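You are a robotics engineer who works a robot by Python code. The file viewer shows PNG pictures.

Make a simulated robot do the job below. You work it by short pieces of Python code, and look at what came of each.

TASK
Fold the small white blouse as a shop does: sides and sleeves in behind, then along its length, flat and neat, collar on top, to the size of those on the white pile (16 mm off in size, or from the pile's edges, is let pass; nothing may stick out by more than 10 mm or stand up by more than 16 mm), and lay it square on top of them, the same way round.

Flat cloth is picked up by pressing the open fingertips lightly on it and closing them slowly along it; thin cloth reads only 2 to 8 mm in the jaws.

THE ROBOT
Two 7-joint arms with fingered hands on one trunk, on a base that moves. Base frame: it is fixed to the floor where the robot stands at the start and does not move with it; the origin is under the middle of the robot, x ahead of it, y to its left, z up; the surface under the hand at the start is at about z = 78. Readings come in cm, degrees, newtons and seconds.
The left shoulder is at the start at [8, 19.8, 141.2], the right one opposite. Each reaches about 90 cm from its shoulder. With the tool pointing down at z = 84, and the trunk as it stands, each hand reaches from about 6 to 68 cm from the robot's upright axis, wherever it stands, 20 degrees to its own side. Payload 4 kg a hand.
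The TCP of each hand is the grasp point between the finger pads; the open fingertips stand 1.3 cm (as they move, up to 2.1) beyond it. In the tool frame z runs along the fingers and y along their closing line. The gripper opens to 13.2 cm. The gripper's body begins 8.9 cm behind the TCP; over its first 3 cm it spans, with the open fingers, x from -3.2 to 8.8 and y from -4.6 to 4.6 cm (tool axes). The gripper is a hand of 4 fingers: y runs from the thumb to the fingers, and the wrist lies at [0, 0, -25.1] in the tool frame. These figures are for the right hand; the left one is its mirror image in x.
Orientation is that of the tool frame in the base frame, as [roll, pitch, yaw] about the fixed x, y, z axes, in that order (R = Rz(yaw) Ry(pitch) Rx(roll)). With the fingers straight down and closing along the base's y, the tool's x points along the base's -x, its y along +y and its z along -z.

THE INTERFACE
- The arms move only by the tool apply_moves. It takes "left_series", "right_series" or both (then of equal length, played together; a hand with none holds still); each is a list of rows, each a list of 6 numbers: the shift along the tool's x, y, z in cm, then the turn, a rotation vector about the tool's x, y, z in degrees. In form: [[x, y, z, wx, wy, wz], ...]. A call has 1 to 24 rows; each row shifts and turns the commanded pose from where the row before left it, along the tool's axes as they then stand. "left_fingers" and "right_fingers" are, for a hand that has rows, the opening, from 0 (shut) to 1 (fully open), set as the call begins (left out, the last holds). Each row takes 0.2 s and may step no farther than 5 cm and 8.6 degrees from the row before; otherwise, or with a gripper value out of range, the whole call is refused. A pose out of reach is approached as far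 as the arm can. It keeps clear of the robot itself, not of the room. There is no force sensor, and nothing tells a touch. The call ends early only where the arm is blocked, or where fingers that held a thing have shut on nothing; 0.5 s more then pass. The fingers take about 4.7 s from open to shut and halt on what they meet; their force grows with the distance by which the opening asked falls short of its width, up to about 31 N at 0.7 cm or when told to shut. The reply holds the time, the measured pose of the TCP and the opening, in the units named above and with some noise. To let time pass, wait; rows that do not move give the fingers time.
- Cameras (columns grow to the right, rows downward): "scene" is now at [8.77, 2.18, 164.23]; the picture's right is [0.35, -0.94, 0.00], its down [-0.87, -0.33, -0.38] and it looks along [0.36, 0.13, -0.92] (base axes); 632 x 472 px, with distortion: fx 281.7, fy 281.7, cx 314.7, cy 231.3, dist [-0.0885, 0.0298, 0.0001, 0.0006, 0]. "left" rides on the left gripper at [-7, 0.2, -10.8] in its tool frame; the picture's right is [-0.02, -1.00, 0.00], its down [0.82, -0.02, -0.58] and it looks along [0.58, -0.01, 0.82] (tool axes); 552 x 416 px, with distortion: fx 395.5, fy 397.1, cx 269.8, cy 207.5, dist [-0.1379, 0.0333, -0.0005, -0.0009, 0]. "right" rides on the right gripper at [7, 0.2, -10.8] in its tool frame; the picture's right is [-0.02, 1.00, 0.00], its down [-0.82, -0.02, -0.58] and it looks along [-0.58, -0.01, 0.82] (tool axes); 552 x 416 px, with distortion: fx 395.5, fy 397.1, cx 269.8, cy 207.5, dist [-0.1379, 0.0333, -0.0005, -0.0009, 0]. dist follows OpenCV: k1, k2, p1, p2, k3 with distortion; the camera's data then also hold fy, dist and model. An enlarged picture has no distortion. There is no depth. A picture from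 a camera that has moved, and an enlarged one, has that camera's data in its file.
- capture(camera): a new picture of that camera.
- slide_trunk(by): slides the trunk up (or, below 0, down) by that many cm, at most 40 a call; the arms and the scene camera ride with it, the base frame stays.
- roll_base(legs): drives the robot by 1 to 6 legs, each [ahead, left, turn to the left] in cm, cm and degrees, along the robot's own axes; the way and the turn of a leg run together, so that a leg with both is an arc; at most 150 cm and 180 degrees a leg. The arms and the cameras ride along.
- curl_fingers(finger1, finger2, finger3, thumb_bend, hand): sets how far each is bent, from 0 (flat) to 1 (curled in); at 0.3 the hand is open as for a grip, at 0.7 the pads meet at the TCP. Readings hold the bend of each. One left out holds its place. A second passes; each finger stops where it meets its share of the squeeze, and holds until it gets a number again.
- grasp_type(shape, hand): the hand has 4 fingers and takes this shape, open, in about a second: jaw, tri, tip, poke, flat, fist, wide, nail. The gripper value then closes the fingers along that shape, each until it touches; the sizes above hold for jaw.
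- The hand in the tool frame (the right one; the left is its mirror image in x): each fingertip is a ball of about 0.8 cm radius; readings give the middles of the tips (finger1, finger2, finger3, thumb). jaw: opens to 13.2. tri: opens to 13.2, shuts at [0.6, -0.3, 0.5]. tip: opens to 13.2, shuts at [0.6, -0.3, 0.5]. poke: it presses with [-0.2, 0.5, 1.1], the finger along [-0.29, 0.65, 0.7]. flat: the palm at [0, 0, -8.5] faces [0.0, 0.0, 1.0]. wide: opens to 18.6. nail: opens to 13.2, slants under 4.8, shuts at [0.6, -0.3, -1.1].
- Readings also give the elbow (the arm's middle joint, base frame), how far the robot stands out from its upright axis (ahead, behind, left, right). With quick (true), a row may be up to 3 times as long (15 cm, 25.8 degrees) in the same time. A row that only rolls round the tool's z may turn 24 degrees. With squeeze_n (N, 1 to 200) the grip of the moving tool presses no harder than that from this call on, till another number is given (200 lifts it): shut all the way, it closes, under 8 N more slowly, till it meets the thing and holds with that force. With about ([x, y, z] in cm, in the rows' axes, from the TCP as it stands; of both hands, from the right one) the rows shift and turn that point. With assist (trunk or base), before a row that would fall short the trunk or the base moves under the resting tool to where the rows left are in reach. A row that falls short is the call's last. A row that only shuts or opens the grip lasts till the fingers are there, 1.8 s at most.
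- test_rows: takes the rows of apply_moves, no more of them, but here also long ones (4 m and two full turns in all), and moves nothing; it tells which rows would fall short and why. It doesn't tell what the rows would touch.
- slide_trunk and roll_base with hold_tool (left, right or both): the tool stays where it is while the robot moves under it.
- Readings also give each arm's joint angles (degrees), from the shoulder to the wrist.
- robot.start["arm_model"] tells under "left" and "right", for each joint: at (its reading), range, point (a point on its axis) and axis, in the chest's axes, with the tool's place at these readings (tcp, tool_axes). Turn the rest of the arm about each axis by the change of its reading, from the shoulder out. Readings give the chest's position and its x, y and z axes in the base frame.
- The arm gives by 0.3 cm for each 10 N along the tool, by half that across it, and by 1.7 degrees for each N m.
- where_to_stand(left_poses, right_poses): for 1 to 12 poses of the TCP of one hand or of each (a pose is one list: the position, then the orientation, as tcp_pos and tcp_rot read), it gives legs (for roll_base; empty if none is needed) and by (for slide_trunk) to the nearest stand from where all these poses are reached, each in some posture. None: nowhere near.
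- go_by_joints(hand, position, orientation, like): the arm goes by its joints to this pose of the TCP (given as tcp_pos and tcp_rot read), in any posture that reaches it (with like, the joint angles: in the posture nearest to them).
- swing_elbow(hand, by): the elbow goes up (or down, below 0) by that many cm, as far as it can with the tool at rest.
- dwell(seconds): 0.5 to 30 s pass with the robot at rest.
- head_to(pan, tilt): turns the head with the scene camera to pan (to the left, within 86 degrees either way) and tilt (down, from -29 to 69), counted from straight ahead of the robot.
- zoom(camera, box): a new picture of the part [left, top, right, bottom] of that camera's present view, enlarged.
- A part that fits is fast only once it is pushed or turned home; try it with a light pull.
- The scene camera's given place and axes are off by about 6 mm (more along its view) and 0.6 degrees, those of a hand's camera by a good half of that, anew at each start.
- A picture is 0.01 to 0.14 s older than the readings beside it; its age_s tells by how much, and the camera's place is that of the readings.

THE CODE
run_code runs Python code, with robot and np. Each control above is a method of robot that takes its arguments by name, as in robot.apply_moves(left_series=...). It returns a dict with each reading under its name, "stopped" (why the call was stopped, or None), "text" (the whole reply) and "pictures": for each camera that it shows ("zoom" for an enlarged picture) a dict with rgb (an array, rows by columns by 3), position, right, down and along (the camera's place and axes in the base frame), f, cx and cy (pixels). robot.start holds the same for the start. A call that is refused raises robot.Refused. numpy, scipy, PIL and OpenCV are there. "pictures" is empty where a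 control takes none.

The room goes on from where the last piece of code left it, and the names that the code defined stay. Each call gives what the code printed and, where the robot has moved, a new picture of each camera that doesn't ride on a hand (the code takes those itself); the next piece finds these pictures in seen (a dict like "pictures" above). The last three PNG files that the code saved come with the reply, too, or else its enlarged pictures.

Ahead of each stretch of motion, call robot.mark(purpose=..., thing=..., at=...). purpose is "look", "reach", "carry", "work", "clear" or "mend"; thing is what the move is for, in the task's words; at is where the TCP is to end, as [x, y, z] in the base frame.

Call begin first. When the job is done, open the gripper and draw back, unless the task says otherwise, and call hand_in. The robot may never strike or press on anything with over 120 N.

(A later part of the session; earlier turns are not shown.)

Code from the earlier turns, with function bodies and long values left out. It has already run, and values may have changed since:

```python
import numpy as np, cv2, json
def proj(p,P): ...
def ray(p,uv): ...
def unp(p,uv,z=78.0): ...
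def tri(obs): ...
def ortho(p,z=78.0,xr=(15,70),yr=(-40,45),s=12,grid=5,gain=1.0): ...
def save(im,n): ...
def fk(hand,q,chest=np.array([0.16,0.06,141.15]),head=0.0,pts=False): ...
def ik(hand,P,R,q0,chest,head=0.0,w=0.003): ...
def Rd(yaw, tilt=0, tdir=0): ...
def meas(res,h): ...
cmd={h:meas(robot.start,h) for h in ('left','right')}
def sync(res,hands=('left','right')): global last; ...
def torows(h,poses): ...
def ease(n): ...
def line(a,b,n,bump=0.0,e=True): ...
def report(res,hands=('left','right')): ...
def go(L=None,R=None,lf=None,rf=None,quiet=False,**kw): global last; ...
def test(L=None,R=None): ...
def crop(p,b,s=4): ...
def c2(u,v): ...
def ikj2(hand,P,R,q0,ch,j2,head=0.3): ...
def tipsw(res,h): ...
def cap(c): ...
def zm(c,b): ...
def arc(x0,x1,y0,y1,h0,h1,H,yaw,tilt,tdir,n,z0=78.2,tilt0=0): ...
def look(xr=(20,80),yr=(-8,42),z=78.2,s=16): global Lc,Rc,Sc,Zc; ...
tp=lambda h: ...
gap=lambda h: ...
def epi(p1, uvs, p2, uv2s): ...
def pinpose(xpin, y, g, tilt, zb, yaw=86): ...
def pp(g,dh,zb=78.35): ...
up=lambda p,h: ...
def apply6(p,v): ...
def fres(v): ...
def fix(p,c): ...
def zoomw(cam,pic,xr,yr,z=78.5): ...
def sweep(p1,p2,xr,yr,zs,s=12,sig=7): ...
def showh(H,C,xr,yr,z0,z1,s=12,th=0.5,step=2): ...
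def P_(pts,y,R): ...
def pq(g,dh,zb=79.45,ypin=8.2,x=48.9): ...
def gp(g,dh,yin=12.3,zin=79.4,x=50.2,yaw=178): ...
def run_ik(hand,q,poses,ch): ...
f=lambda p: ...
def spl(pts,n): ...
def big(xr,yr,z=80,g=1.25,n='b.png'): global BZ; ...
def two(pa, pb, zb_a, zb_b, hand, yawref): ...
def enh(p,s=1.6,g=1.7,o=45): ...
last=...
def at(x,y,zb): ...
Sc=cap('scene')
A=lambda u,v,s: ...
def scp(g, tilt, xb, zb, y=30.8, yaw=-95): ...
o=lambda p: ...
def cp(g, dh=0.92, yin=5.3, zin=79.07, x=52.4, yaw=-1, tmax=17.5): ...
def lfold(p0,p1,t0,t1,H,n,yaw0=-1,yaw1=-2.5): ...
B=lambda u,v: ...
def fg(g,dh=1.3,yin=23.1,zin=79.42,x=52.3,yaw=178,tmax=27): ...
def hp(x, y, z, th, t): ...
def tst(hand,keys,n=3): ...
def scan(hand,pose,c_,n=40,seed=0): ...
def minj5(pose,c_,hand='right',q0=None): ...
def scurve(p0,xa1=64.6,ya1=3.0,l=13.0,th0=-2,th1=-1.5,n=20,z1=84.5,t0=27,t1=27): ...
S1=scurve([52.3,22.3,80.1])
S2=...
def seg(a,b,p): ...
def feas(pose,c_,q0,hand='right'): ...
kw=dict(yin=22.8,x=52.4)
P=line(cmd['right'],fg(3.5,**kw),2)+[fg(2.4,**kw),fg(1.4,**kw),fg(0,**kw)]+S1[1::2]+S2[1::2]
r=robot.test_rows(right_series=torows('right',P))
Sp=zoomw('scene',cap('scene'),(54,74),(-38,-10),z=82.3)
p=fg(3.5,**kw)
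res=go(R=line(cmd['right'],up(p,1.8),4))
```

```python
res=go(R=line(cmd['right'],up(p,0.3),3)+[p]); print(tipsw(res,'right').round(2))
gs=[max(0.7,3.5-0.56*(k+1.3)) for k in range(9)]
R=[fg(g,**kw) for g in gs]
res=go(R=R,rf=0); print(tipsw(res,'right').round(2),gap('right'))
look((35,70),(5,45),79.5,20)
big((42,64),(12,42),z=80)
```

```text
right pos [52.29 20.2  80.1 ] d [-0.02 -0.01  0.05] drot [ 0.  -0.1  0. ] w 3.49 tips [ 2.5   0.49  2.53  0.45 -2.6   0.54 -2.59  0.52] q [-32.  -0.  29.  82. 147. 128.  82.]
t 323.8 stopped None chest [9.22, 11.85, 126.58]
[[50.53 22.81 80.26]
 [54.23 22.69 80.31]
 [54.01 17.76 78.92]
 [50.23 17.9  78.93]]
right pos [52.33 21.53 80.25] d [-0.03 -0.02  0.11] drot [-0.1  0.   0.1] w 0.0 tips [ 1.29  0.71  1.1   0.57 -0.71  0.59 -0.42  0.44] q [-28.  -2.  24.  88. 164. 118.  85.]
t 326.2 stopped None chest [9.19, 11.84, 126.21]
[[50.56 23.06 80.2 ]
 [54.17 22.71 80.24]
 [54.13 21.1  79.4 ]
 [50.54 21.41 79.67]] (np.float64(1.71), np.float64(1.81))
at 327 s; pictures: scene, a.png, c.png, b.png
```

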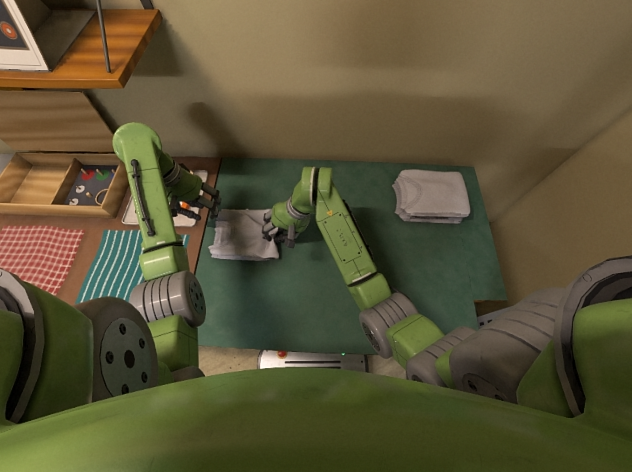

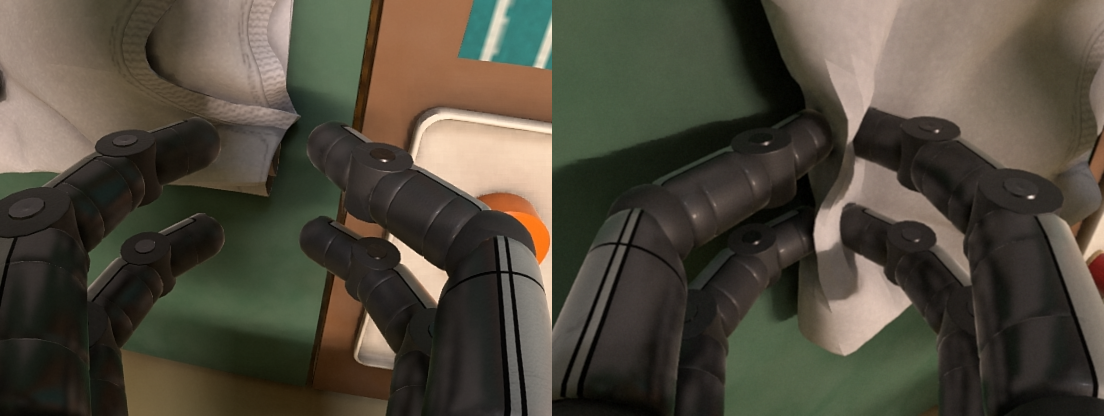

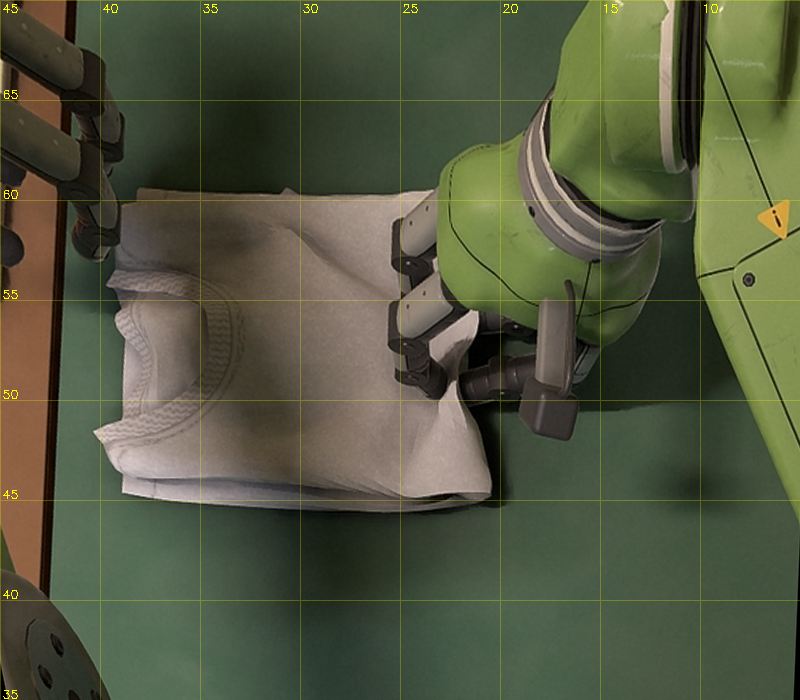

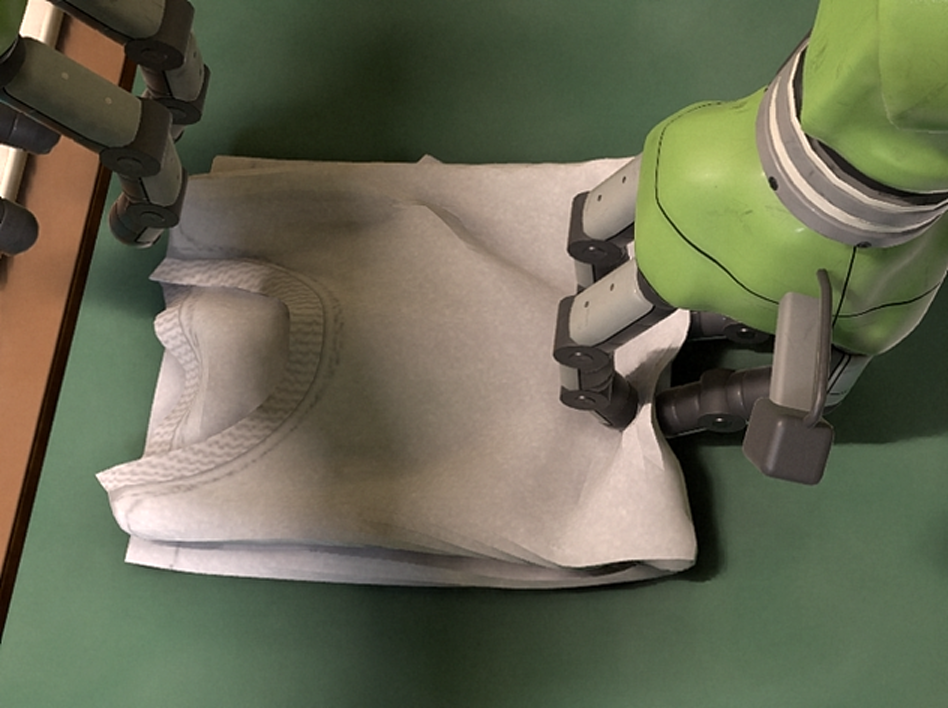

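```python
c0=cmd['right'][0]+0.5*cmd['right'][1][:,2]; print(c0)
S1=scurve(c0,xa1=64.9,ya1=4.0,n=22,z1=84.3,t0=27,t1=27)
print([s[0].round(1).tolist() for s in S1])
test(R=S1)
robot.mark(purpose="carry",thing="folded white blouse",at=[64.4,-32.0,85.0])
res=go(R=S1); print(gap('right'),res['right_elbow'])
look((45,80),(-40,20),79.5,13)
big((54,76),(-16,14),z=80)
```

```text
[52.36 21.78 79.7 ]
[[53.1, 20.9, 80.4], [53.9, 20.1, 80.8], [55.0, 19.2, 81.2], [56.1, 18.3, 81.5], [57.4, 17.2, 81.5], [58.8, 16.0, 81.5], [60.2, 14.7, 81.5], [61.7, 13.2, 81.5], [63.1, 11.6, 81.5], [64.4, 9.9, 81.5], [65.7, 8.1, 81.5], [66.7, 6.1, 81.5], [67.6, 4.1, 81.5], [68.2, 2.1, 81.6], [68.5, 0.1, 81.9], [68.4, -1.9, 82.2], [68.1, -3.7, 82.7], [67.5, -5.3, 83.1], [66.8, -6.6, 83.6], [66.0, -7.7, 84.0], [65.3, -8.6, 84.4], [64.6, -9.2, 84.7]]
every row is in reach
right fingertips at the last pose, as now bent (base frame): [[62.8, -7.7, 84.7], [66.4, -8.0, 84.7], [66.3, -9.6, 83.8], [62.7, -9.3, 84.1]]
right pos [64.6  -9.25 84.71] d [ 0.05 -0.03 -0.04] drot [-0.  -0.1  0.3] w 0.0 tips [ 1.29  0.71  1.    0.61 -0.71  0.59 -0.4   0.36] q [ 15.  14.  32.  62. 148. 148.  26.]
t 332.3 stopped None chest [9.29, 11.75, 126.21]
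(np.float64(1.69), np.float64(1.71)) [35.0, -12.9, 100.9]
at 332 s; pictures: scene, a.png, c.png, b.png
```

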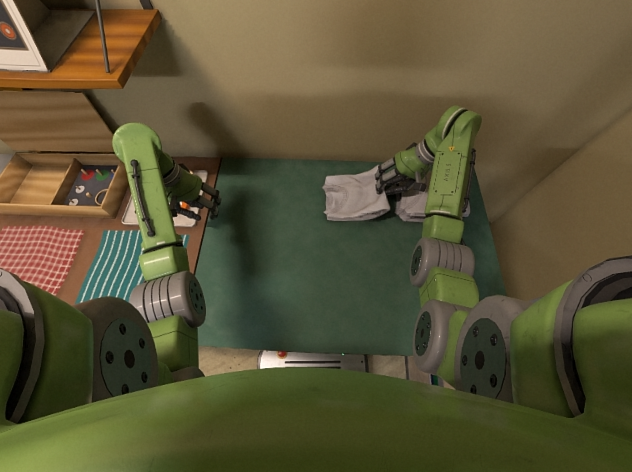

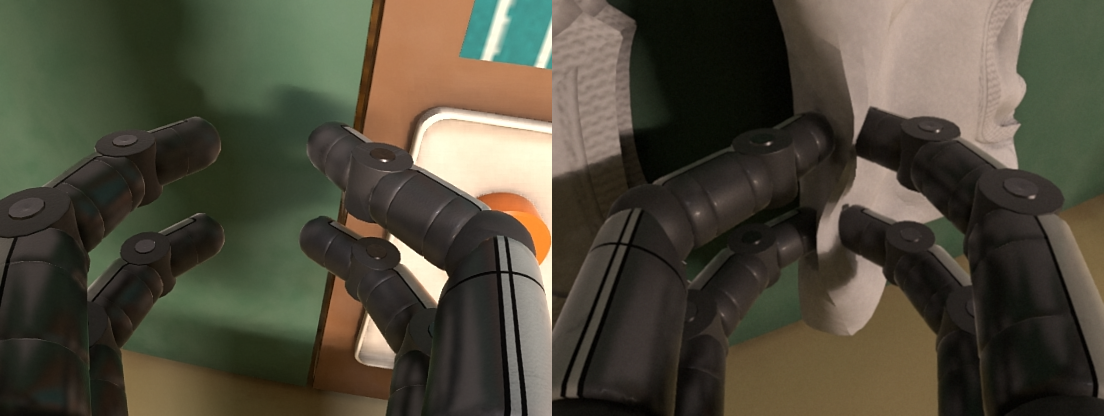

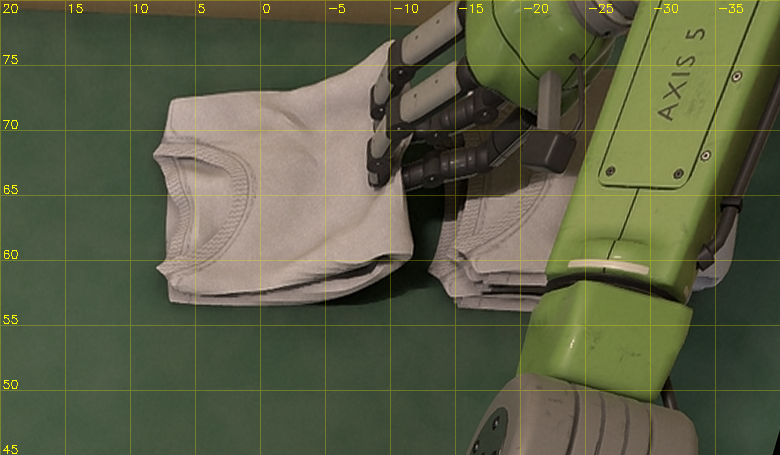

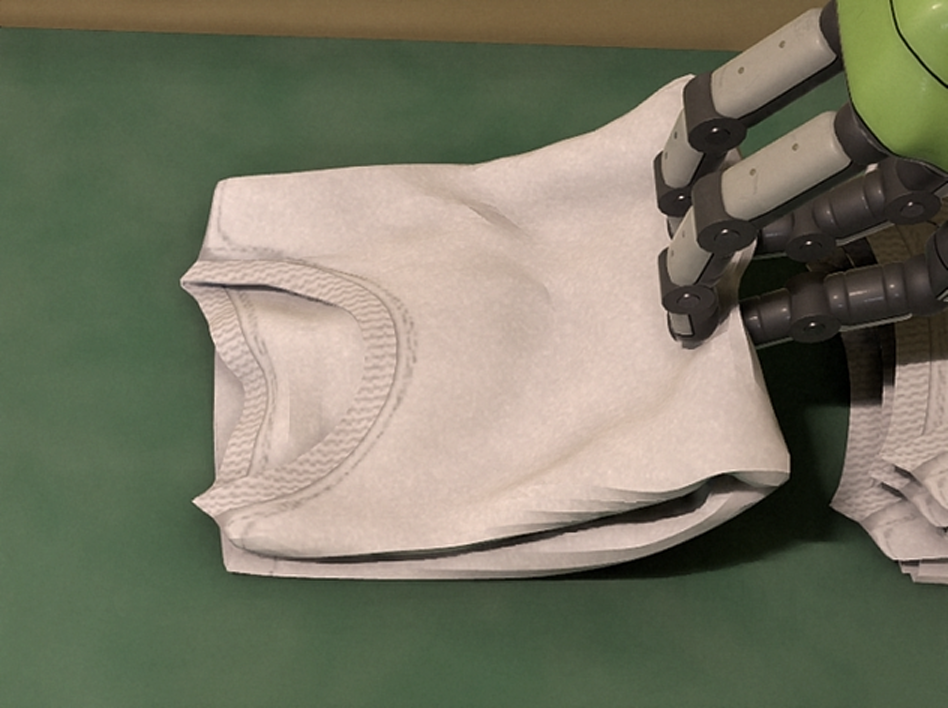

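```python
pts=spl([[64.55,-9.0,84.3],[64.55,-13,86.0],[64.5,-19,86.9],[64.45,-25,86.4],[64.35,-31.2,85.2]],16)
S2=[hp(x,y,z,-1.5,27) for x,y,z in pts]
test(R=S2)
res=go(R=S2); print(gap('right'),res['right_elbow'])
look((50,80),(-42,-5),83,22)
big((54,76),(-36,-8),z=83)
```

```text
every row is in reach
right fingertips at the last pose, as now bent (base frame): [[62.6, -29.9, 85.5], [66.2, -30.3, 85.5], [66.1, -31.8, 84.7], [62.5, -31.5, 85.0]]
right pos [ 64.34 -31.4   85.58] d [-0.    0.03 -0.07] drot [ 0.4  0.1 -0. ] w 0.0 tips [ 1.29  0.71  1.    0.61 -0.71  0.59 -0.4   0.36] q [ 37.  42.  19.  34. 148. 143.   4.]
t 335.9 stopped None chest [9.25, 11.7, 126.21]
(np.float64(1.69), np.float64(1.71)) [39.2, -24.6, 108.8]
at 336 s; pictures: scene, a.png, c.png, b.png
```

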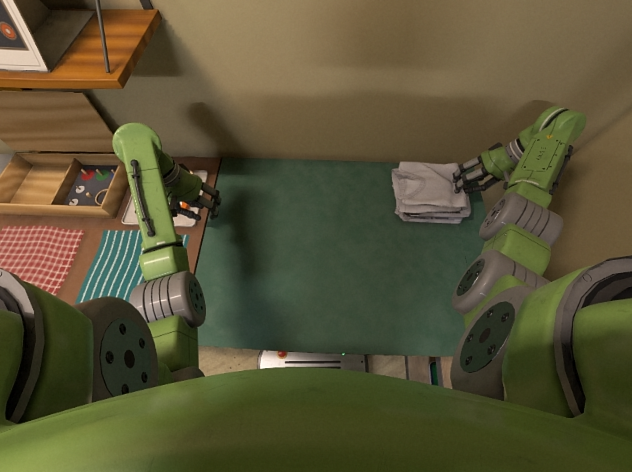

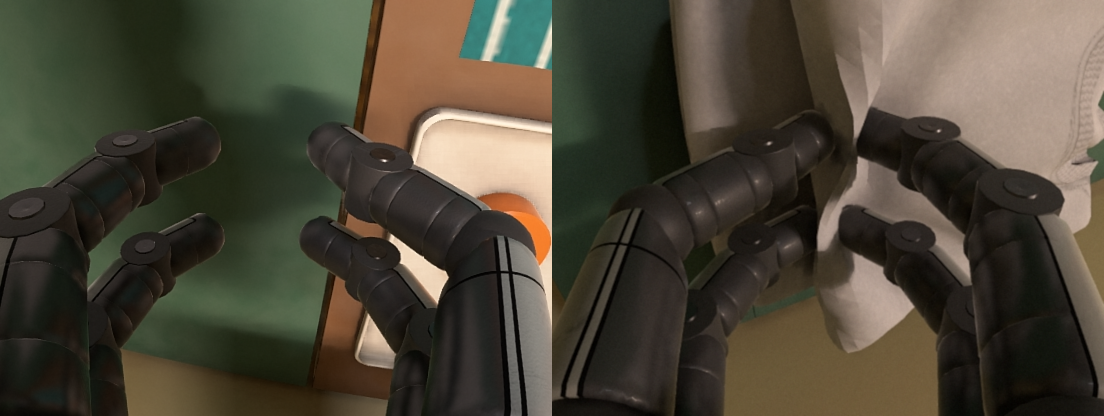

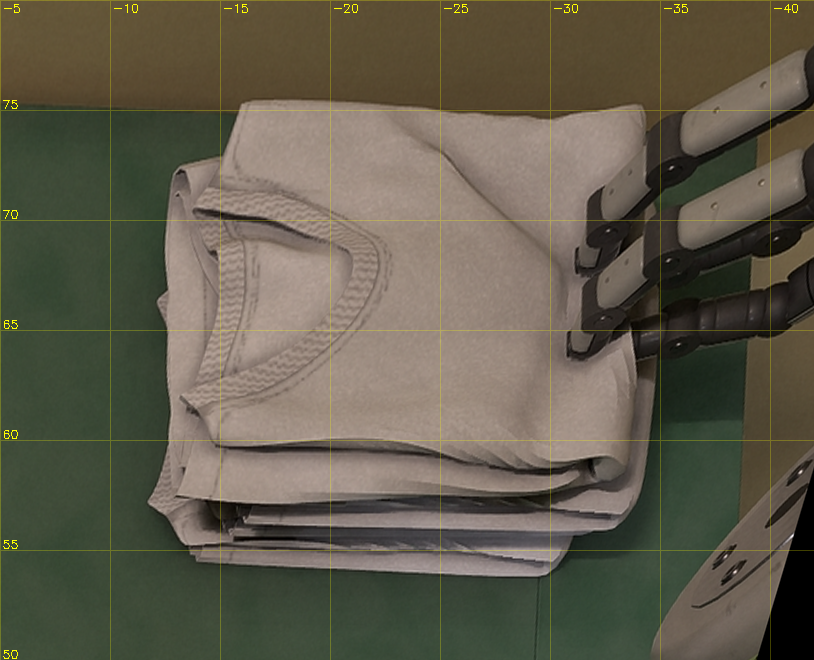

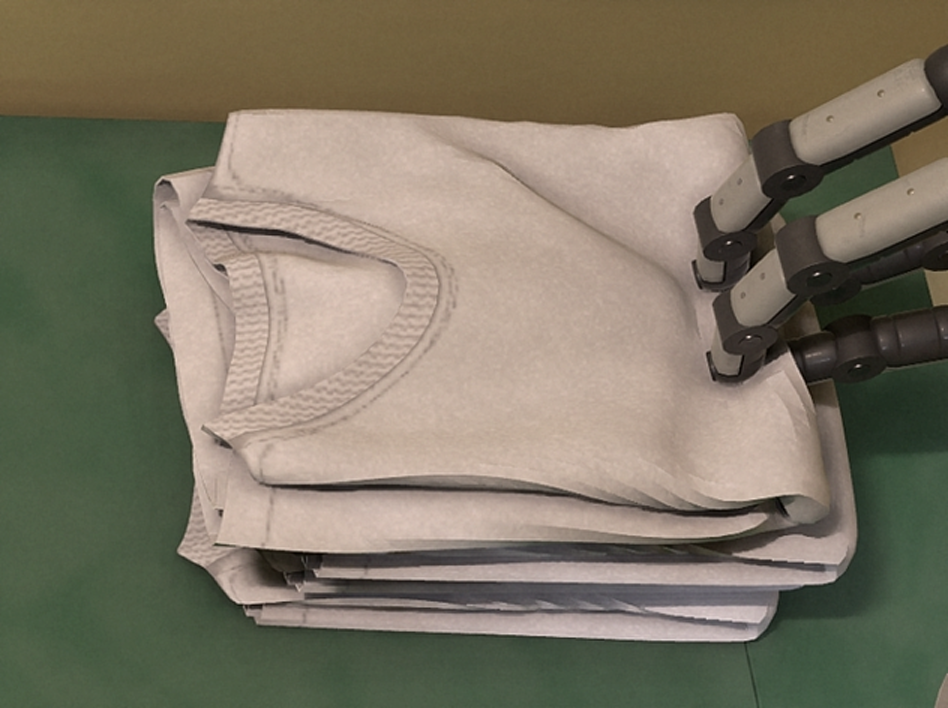

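```python
Z2=zoomw('scene',cap('scene'),(55,75),(-35,-10),z=83); Z3=zm('right',[250,0,552,360])
save(np.hstack([cv2.resize(np.clip(Z2['rgb']*1.3,0,255).astype('uint8'),None,fx=1.4,fy=1.4)[:580],cv2.resize(np.clip(Z3['rgb']*1.3,0,255).astype('uint8'),None,fx=1.4,fy=1.4)[:580]]),'a.png')
print(Z2['position'],Z3['position'])
Zl=zm('left',[0,0,200,416]); 
```

```text
[ 18.32  11.18 150.9 ] [ 57.28 -36.34  95.34]
at 336 s; pictures: a.png
```

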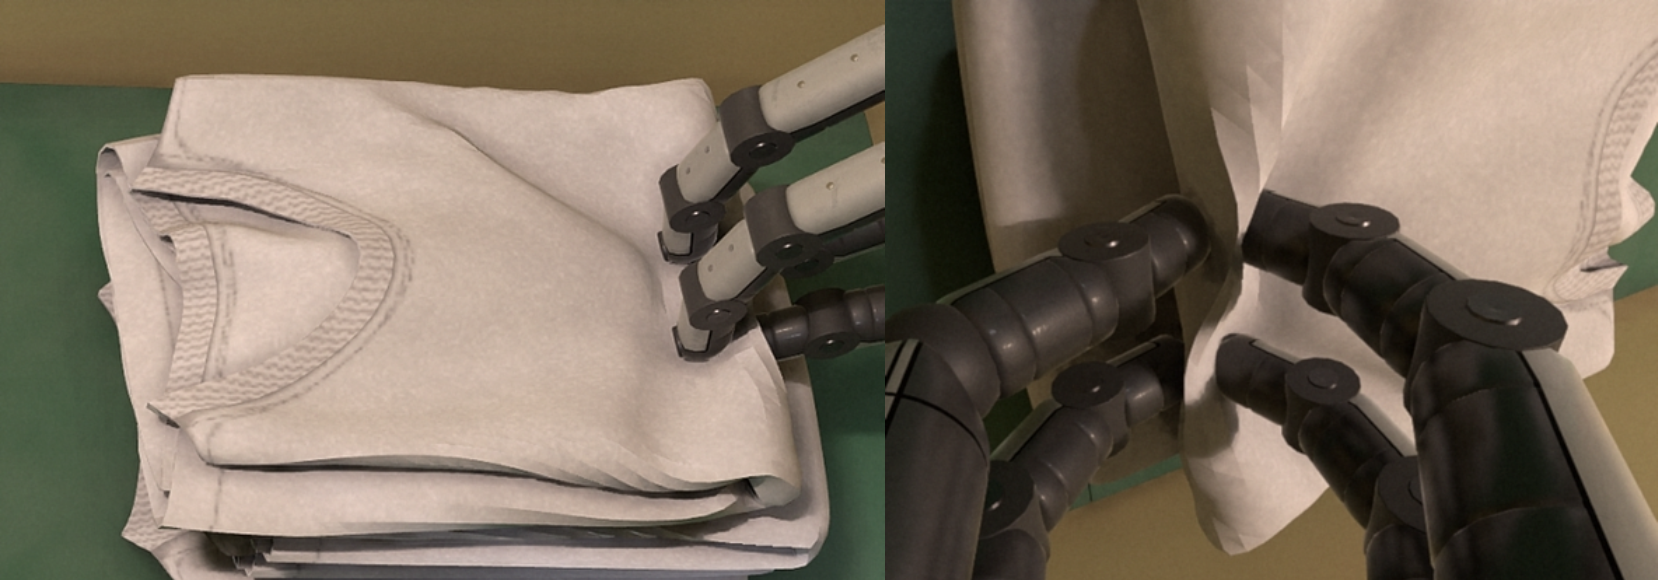

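```python
B=lambda u,v:np.array([u-885,v])/1.4
print('far tip',tri([(Z2,A(131,191,1.4)),(Z3,B(1628,268))]))
print('far shoulder',tri([(Z2,A(176,79,1.4)),(Z3,B(1612,364))]))
print('far fold corner',tri([(Z2,A(697,79,1.4)),(Z3,B(1235,553))]))
for nm,uv in [('near hem corner',(162,528)),('near top corner',(208,462)),('near tip',(148,403)),('far hem loop',(103,148)),('near fold',(790,500)),('hem mid',(118,320))]:
    print(nm,[unp(Z2,A(*uv,1.4),z).round(1).tolist() for z in (82,83,84,85)])
```

```text
far tip (array([ 68.85, -12.99,  85.3 ]), [array([ 0.6, -2.7]), array([-0.6, -2.2])])
far shoulder (array([ 72.02, -14.44,  86.85]), [array([ 0.2, -0.3]), array([-0.1, -0.2])])
far fold corner (array([ 71.91, -31.39,  86.93]), [array([0.1, 0. ]), array([-0. ,  0.1])])
near hem corner [[58.0, -13.4, 82.0], [57.4, -13.0, 83.0], [56.8, -12.7, 84.0], [56.3, -12.3, 85.0]]
near top corner [[60.4, -15.2, 82.0], [59.8, -14.8, 83.0], [59.2, -14.4, 84.0], [58.6, -14.1, 85.0]]
near tip [[62.7, -13.6, 82.0], [62.0, -13.2, 83.0], [61.4, -12.9, 84.0], [60.8, -12.5, 85.0]]
far hem loop [[73.1, -13.4, 82.0], [72.3, -13.1, 83.0], [71.5, -12.7, 84.0], [70.7, -12.4, 85.0]]
near fold [[59.0, -33.7, 82.0], [58.4, -33.0, 83.0], [57.8, -32.4, 84.0], [57.2, -31.7, 85.0]]
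hem mid [[65.9, -13.0, 82.0], [65.2, -12.7, 83.0], [64.6, -12.3, 84.0], [63.9, -12.0, 85.0]]
at 336 s; pictures: none, as the robot has not moved
```

```python
bR=hp(64.4,-33.2,84.7,-1.5,24)
bL=(np.array([63.0,-3.5,87.0]),Rd(-88,25,-88))
n=18
L=line(cmd['left'],bL,n,bump=1.5); R=line(cmd['right'],bR,6)+[bR]*(n-6)
test(L,R)
robot.mark(purpose="carry",thing="folded white blouse",at=[64.4,-33.4,85.1])
res=go(L=L,R=R,lf=8/13.2); print(gap('right'),res['right_elbow'])
look((50,80),(-42,-5),83,22)
Z1=zm('left',[110,130,440,380]); save(cv2.resize(np.clip(Z1['rgb']*1.2,0,255).astype('uint8'),None,fx=1.7,fy=1.7),'b.png')
```

```text
every row is in reach
left fingertips at the last pose, as now bent (base frame): [[60.8, -2.2, 85.8], [60.9, -5.4, 87.3], [65.1, -5.3, 87.3], [65.0, -2.0, 85.8]]
right fingertips at the last pose, as now bent (base frame): [[62.6, -31.9, 85.0], [66.2, -32.3, 84.9], [66.2, -33.8, 84.2], [62.6, -33.5, 84.5]]
left pos [62.98 -3.51 87.01] d [-0.02 -0.01  0.01] drot [0.1 0.1 0.2] w 7.84 tips [ 4.67  0.47  4.76  0.49 -4.62  0.52 -4.84  0.49] q [ -28.   18.   40.   49.   59. -114. -108.]
right pos [ 64.51 -33.45  85.35] d [ 0.12 -0.05  0.19] drot [ 0.5 -0.1  0.1] w 0.0 tips [ 1.29  0.71  1.14  0.56 -0.71  0.59 -0.38  0.48] q [ 37.  45.  16.  34. 148. 138.   6.]
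t 340.7 stopped None chest [9.26, 11.65, 126.49]
(np.float64(1.67), np.float64(1.8499999999999999)) [39.5, -25.2, 109.7]
at 341 s; pictures: scene, a.png, c.png, b.png
```

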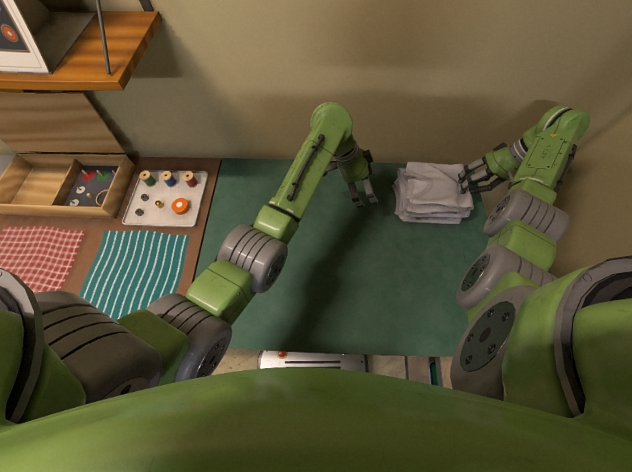

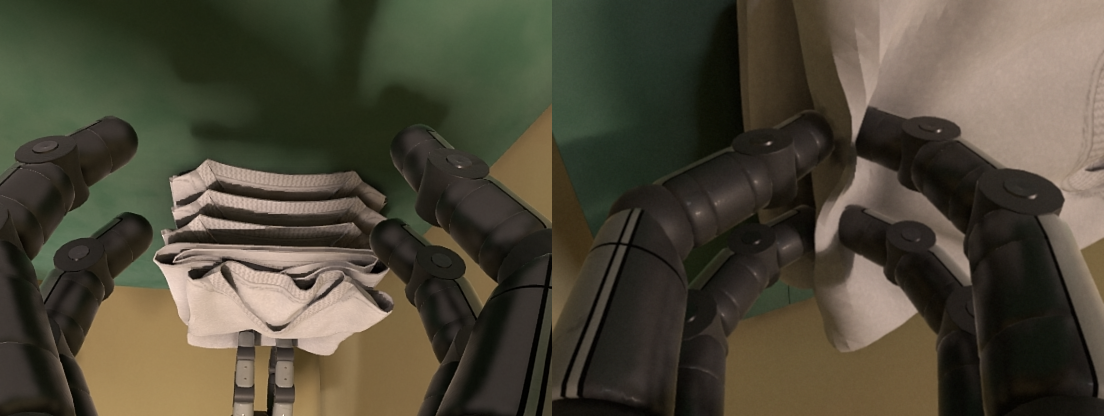

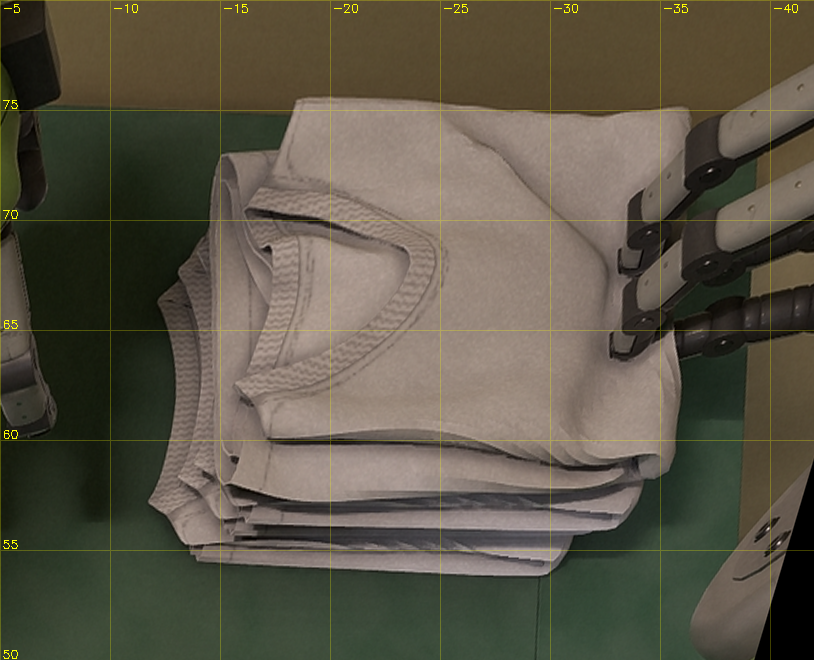

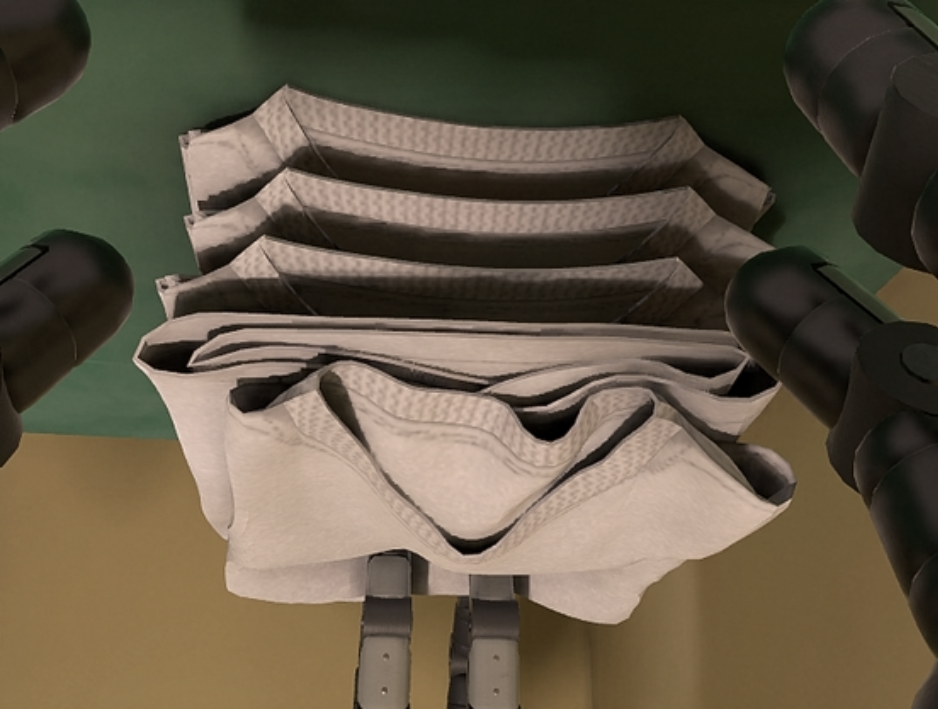

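```python
Z1=zm('left',[140,215,410,370]); Z2=zoomw('scene',cap('scene'),(55,75),(-28,-10),z=84)
i1=cv2.resize(np.clip(Z1['rgb']*1.2,0,255).astype('uint8'),None,fx=2,fy=2,interpolation=cv2.INTER_CUBIC)[::-1,::-1]
save(np.ascontiguousarray(i1),'a.png'); print(i1.shape)
save(cv2.resize(np.clip(Z2['rgb']*1.35,0,255).astype('uint8'),None,fx=1.7,fy=1.7,interpolation=cv2.INTER_CUBIC),'b.png'); print(Z1['position'])
```

```text
(834, 1104, 3)
[62.54  7.44 93.61]
at 341 s; pictures: a.png, b.png
```

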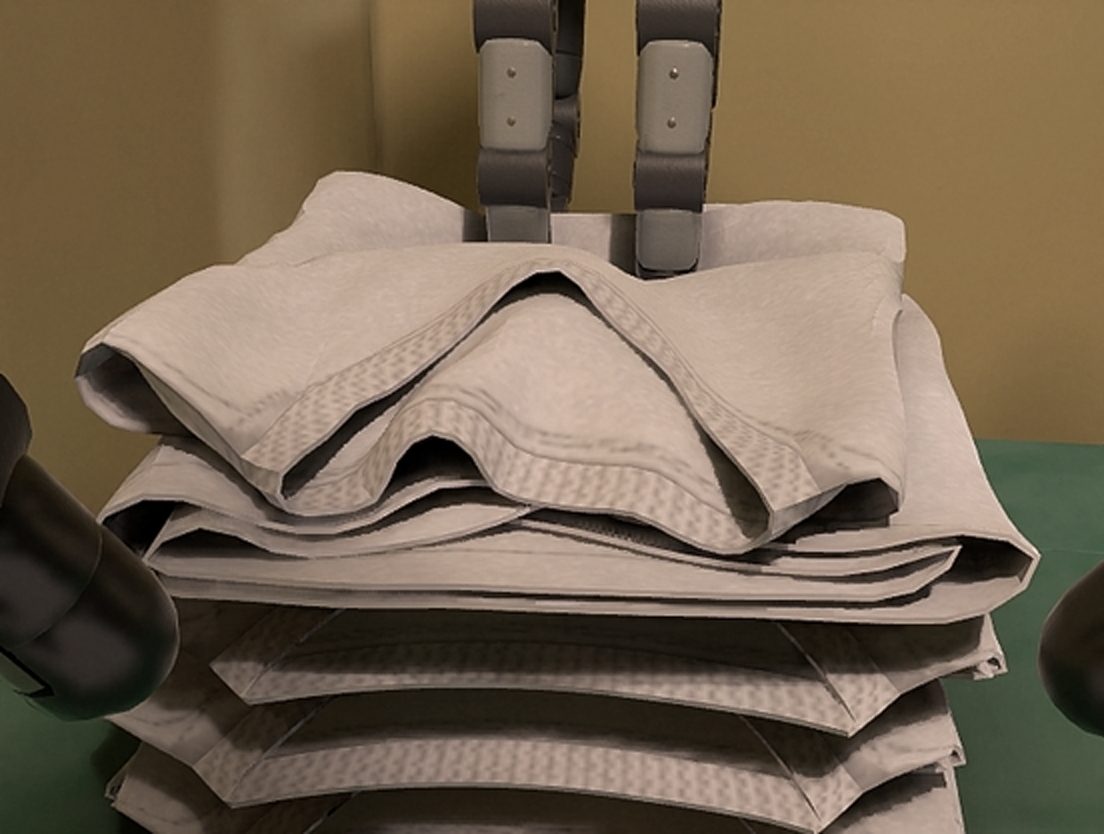

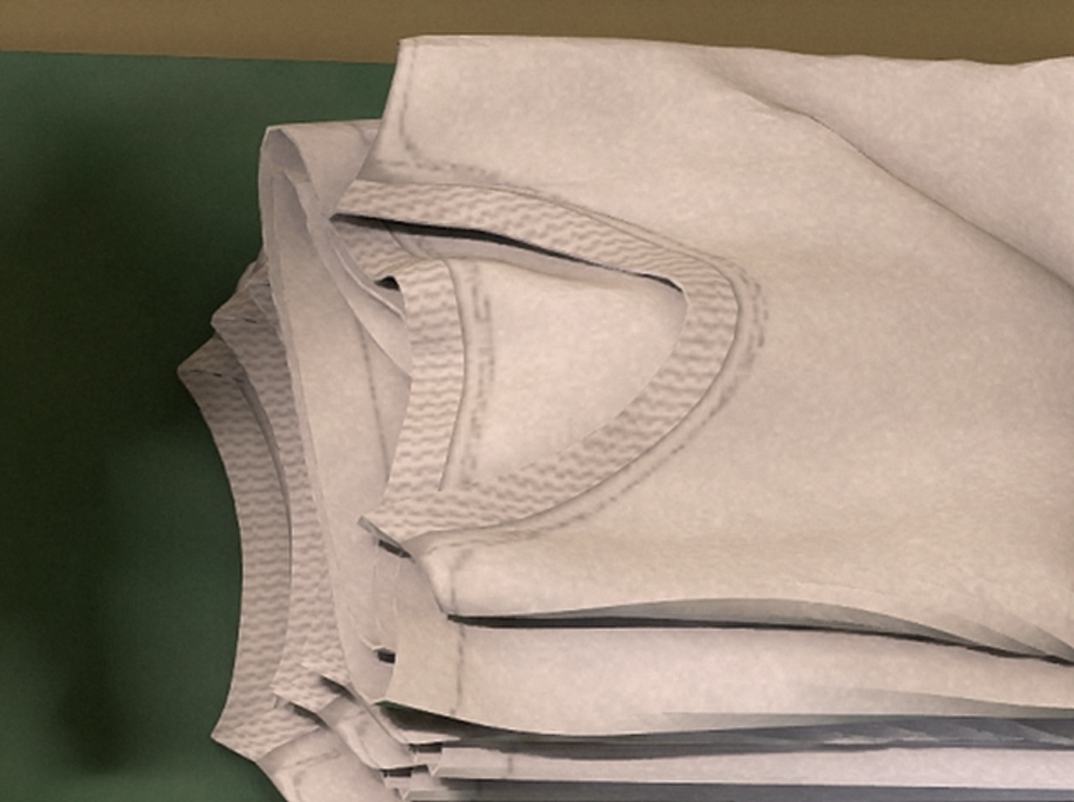

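```python
U=lambda u,v:np.array([(1103-u),(833-v)])/2
for nm,a_,b_ in [('far tip',(283,497),(331,217)),('near tip',(773,520),(360,521)),('neck low',(548,271),(684,293)),('far shoulder',(82,352),(401,41)),('near shoulder',(898,492),(452,614)),('near hem',(1040,555),(386,701)),('far hem',(100,520),(267,128)),('back wave',(437,436),(398,282)),('pile near tip',(851,735),(305,663)),('pile3 near tip',(815,831),(274,693))]:
    print(nm,tri([(Z1,U(*a_)),(Z2,A(*b_,1.7))]))
```

```text
far tip (array([ 68.47, -15.18,  85.29]), [array([4.6, 3.5]), array([-0.5,  4.8])])
near tip (array([ 60.85, -14.66,  85.31]), [array([1.7, 1.6]), array([-0.7,  1.9])])
neck low (array([ 64.83, -21.28,  87.49]), [array([3.9, 3.4]), array([-0.9,  5.3])])
far shoulder (array([ 71.88, -16.71,  87.  ]), [array([3.7, 2.4]), array([0.2, 3.6])])
near shoulder (array([ 58.75, -16.29,  85.19]), [array([0.2, 0.2]), array([-0.1,  0.2])])
near hem (array([ 56.83, -14.72,  84.88]), [array([1.6, 1.6]), array([-1. ,  1.7])])
far hem (array([ 71.01, -14.2 ,  85.16]), [array([3.9, 2.5]), array([-0. ,  3.6])])
back wave (array([ 66.17, -16.02,  86.07]), [array([4.6, 3.8]), array([-0.8,  5.2])])
pile near tip (array([ 59.42, -14.25,  81.97]), [array([2.2, 2.3]), array([-1.4,  2.5])])
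pile3 near tip (array([ 59.8 , -14.16,  80.18]), [array([1. , 1.1]), array([-0.7,  1.1])])
at 341 s; pictures: none, as the robot has not moved
```

```python
robot.mark(purpose="clear",thing="folded white blouse",at=[64.4,-34.0,90.0])
a=hp(64.45,-33.55,84.85,-1.5,24)
def rel(g,t,zin,yin=-32.8,x=64.45):
    R=Rd(178.5,t,88.5); s_=np.sign(R[1,1]); return (np.array([x,yin,zin])-R@np.array([0,s_*(g/2+0.8),0.5]),R)
R1=line(cmd['right'],a,2)
R2=[rel(0.8,22,85.3),rel(1.4,19,85.45),rel(2.0,17,85.7),rel(2.6,15,86.0),rel(3.0,14,86.4),rel(3.2,13,87.0)]
end=(np.array([63.5,-33.5,91.0]),Rd(178.5,12,88.5))
R3=line(R2[-1],end,4)
for p_,r_ in R2: print(p_.round(2),(p_+r_@np.array([0,-np.sign(r_[1,1])*2,0.5])).round(2))
test(R=R1+R2+R3)
res=go(R=R1,quiet=True); res=go(R=R2+R3,rf=3.2/13.2)
look((50,80),(-42,-5),85,22)
Z1=zm('left',[140,215,410,370])
save(np.ascontiguousarray(cv2.resize(np.clip(Z1['rgb']*1.2,0,255).astype('uint8'),None,fx=2,fy=2,interpolation=cv2.INTER_CUBIC)[::-1,::-1]),'b.png')
```

```text
[ 64.42 -34.1   85.31] [ 64.37 -35.77  84.1 ]
[ 64.41 -34.38  85.43] [ 64.36 -36.11  84.31]
[ 64.4  -34.67  85.65] [ 64.35 -36.43  84.59]
[ 64.39 -34.96  85.94] [ 64.35 -36.76  84.94]
[ 64.39 -35.15  86.33] [ 64.34 -36.97  85.36]
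[ 64.39 -35.25  86.95] [ 64.34 -37.09  86.01]
every row is in reach
right fingertips at the last pose, as now bent (base frame): [[61.7, -32.0, 90.5], [65.3, -32.4, 90.6], [65.3, -34.1, 90.2], [61.7, -33.7, 90.3]]
right pos [ 63.45 -33.5   90.94] d [-0.05  0.   -0.06] drot [ 0.2 -0.2 -0.1] w 3.34 tips [ 2.49  0.44  2.41  0.45 -2.45  0.53 -2.56  0.47] q [ 34.  29.  40.  40. 127. 154.  -3.]
t 344.6 stopped None chest [9.35, 11.54, 126.49]
at 345 s; pictures: scene, a.png, c.png, b.png
```

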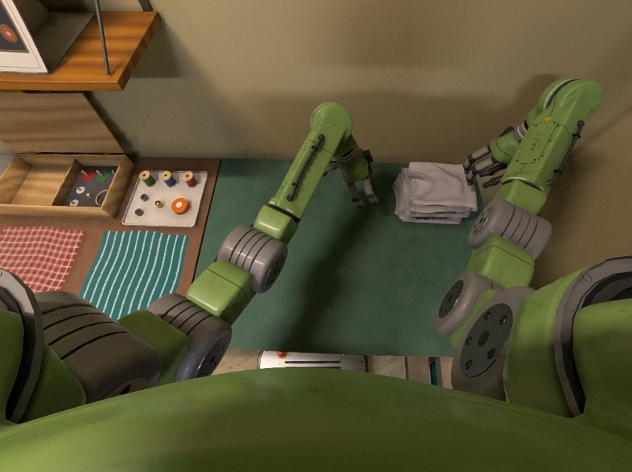

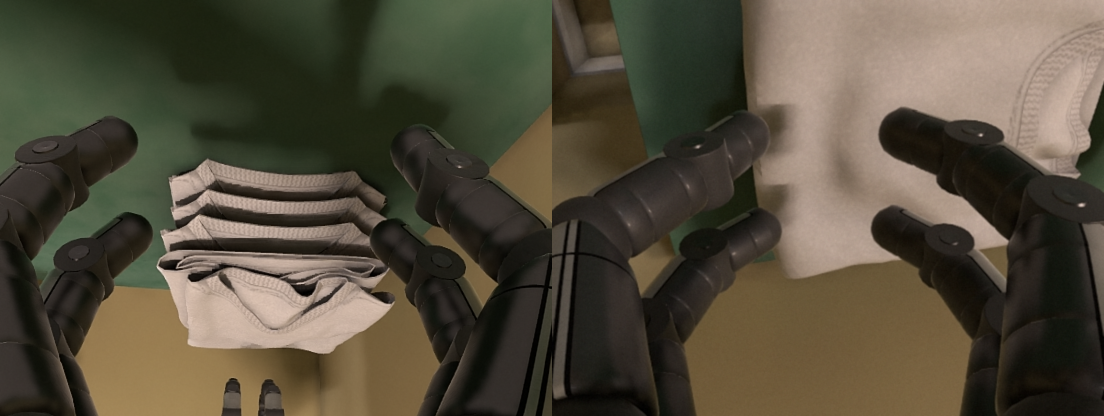

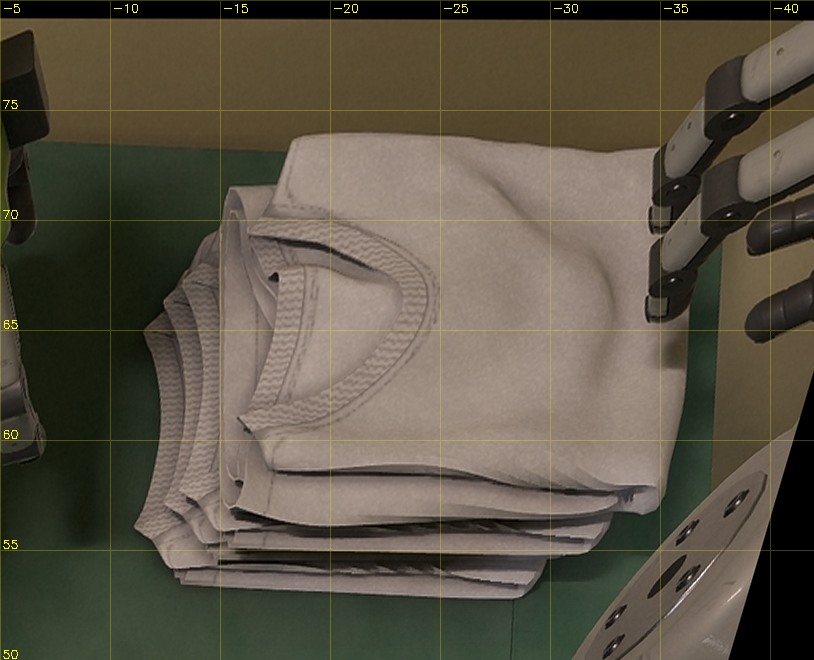

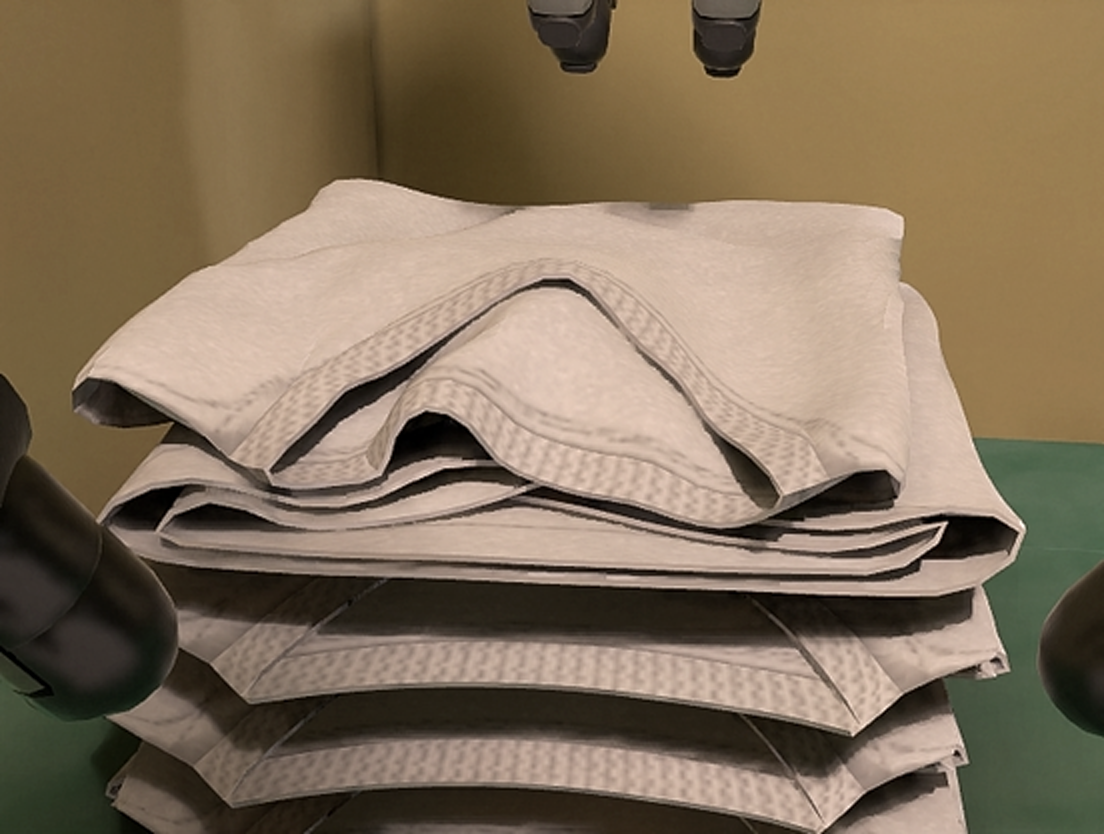

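```python
Z2=zoomw('scene',cap('scene'),(55,75),(-37,-12),z=85)
Z3=zm('right',[170,0,552,300])
save(cv2.resize(np.clip(Z2['rgb']*1.35,0,255).astype('uint8'),None,fx=1.7,fy=1.7,interpolation=cv2.INTER_CUBIC),'b.png')
save(cv2.resize(np.clip(Z3['rgb']*1.3,0,255).astype('uint8'),None,fx=1.7,fy=1.7,interpolation=cv2.INTER_CUBIC),'a.png')
Zs=[zoomw('scene',Sc,(58,72),(-27,-15),z=86),zoomw('scene',Sc,(58,72),(-36,-24),z=86)]
xr=(57,73);yr=(-37,-14)
Zr=zm('right',[180,0,552,290])
H,C=sweep(Z2,Zr,xr,yr,np.arange(83.5,88.6,0.05),s=14,sig=12)
save(showh(H,C,xr,yr,83.5,88.5,s=14,th=0.3),'c.png')
```

```text
at 345 s; pictures: b.png, a.png, c.png
```

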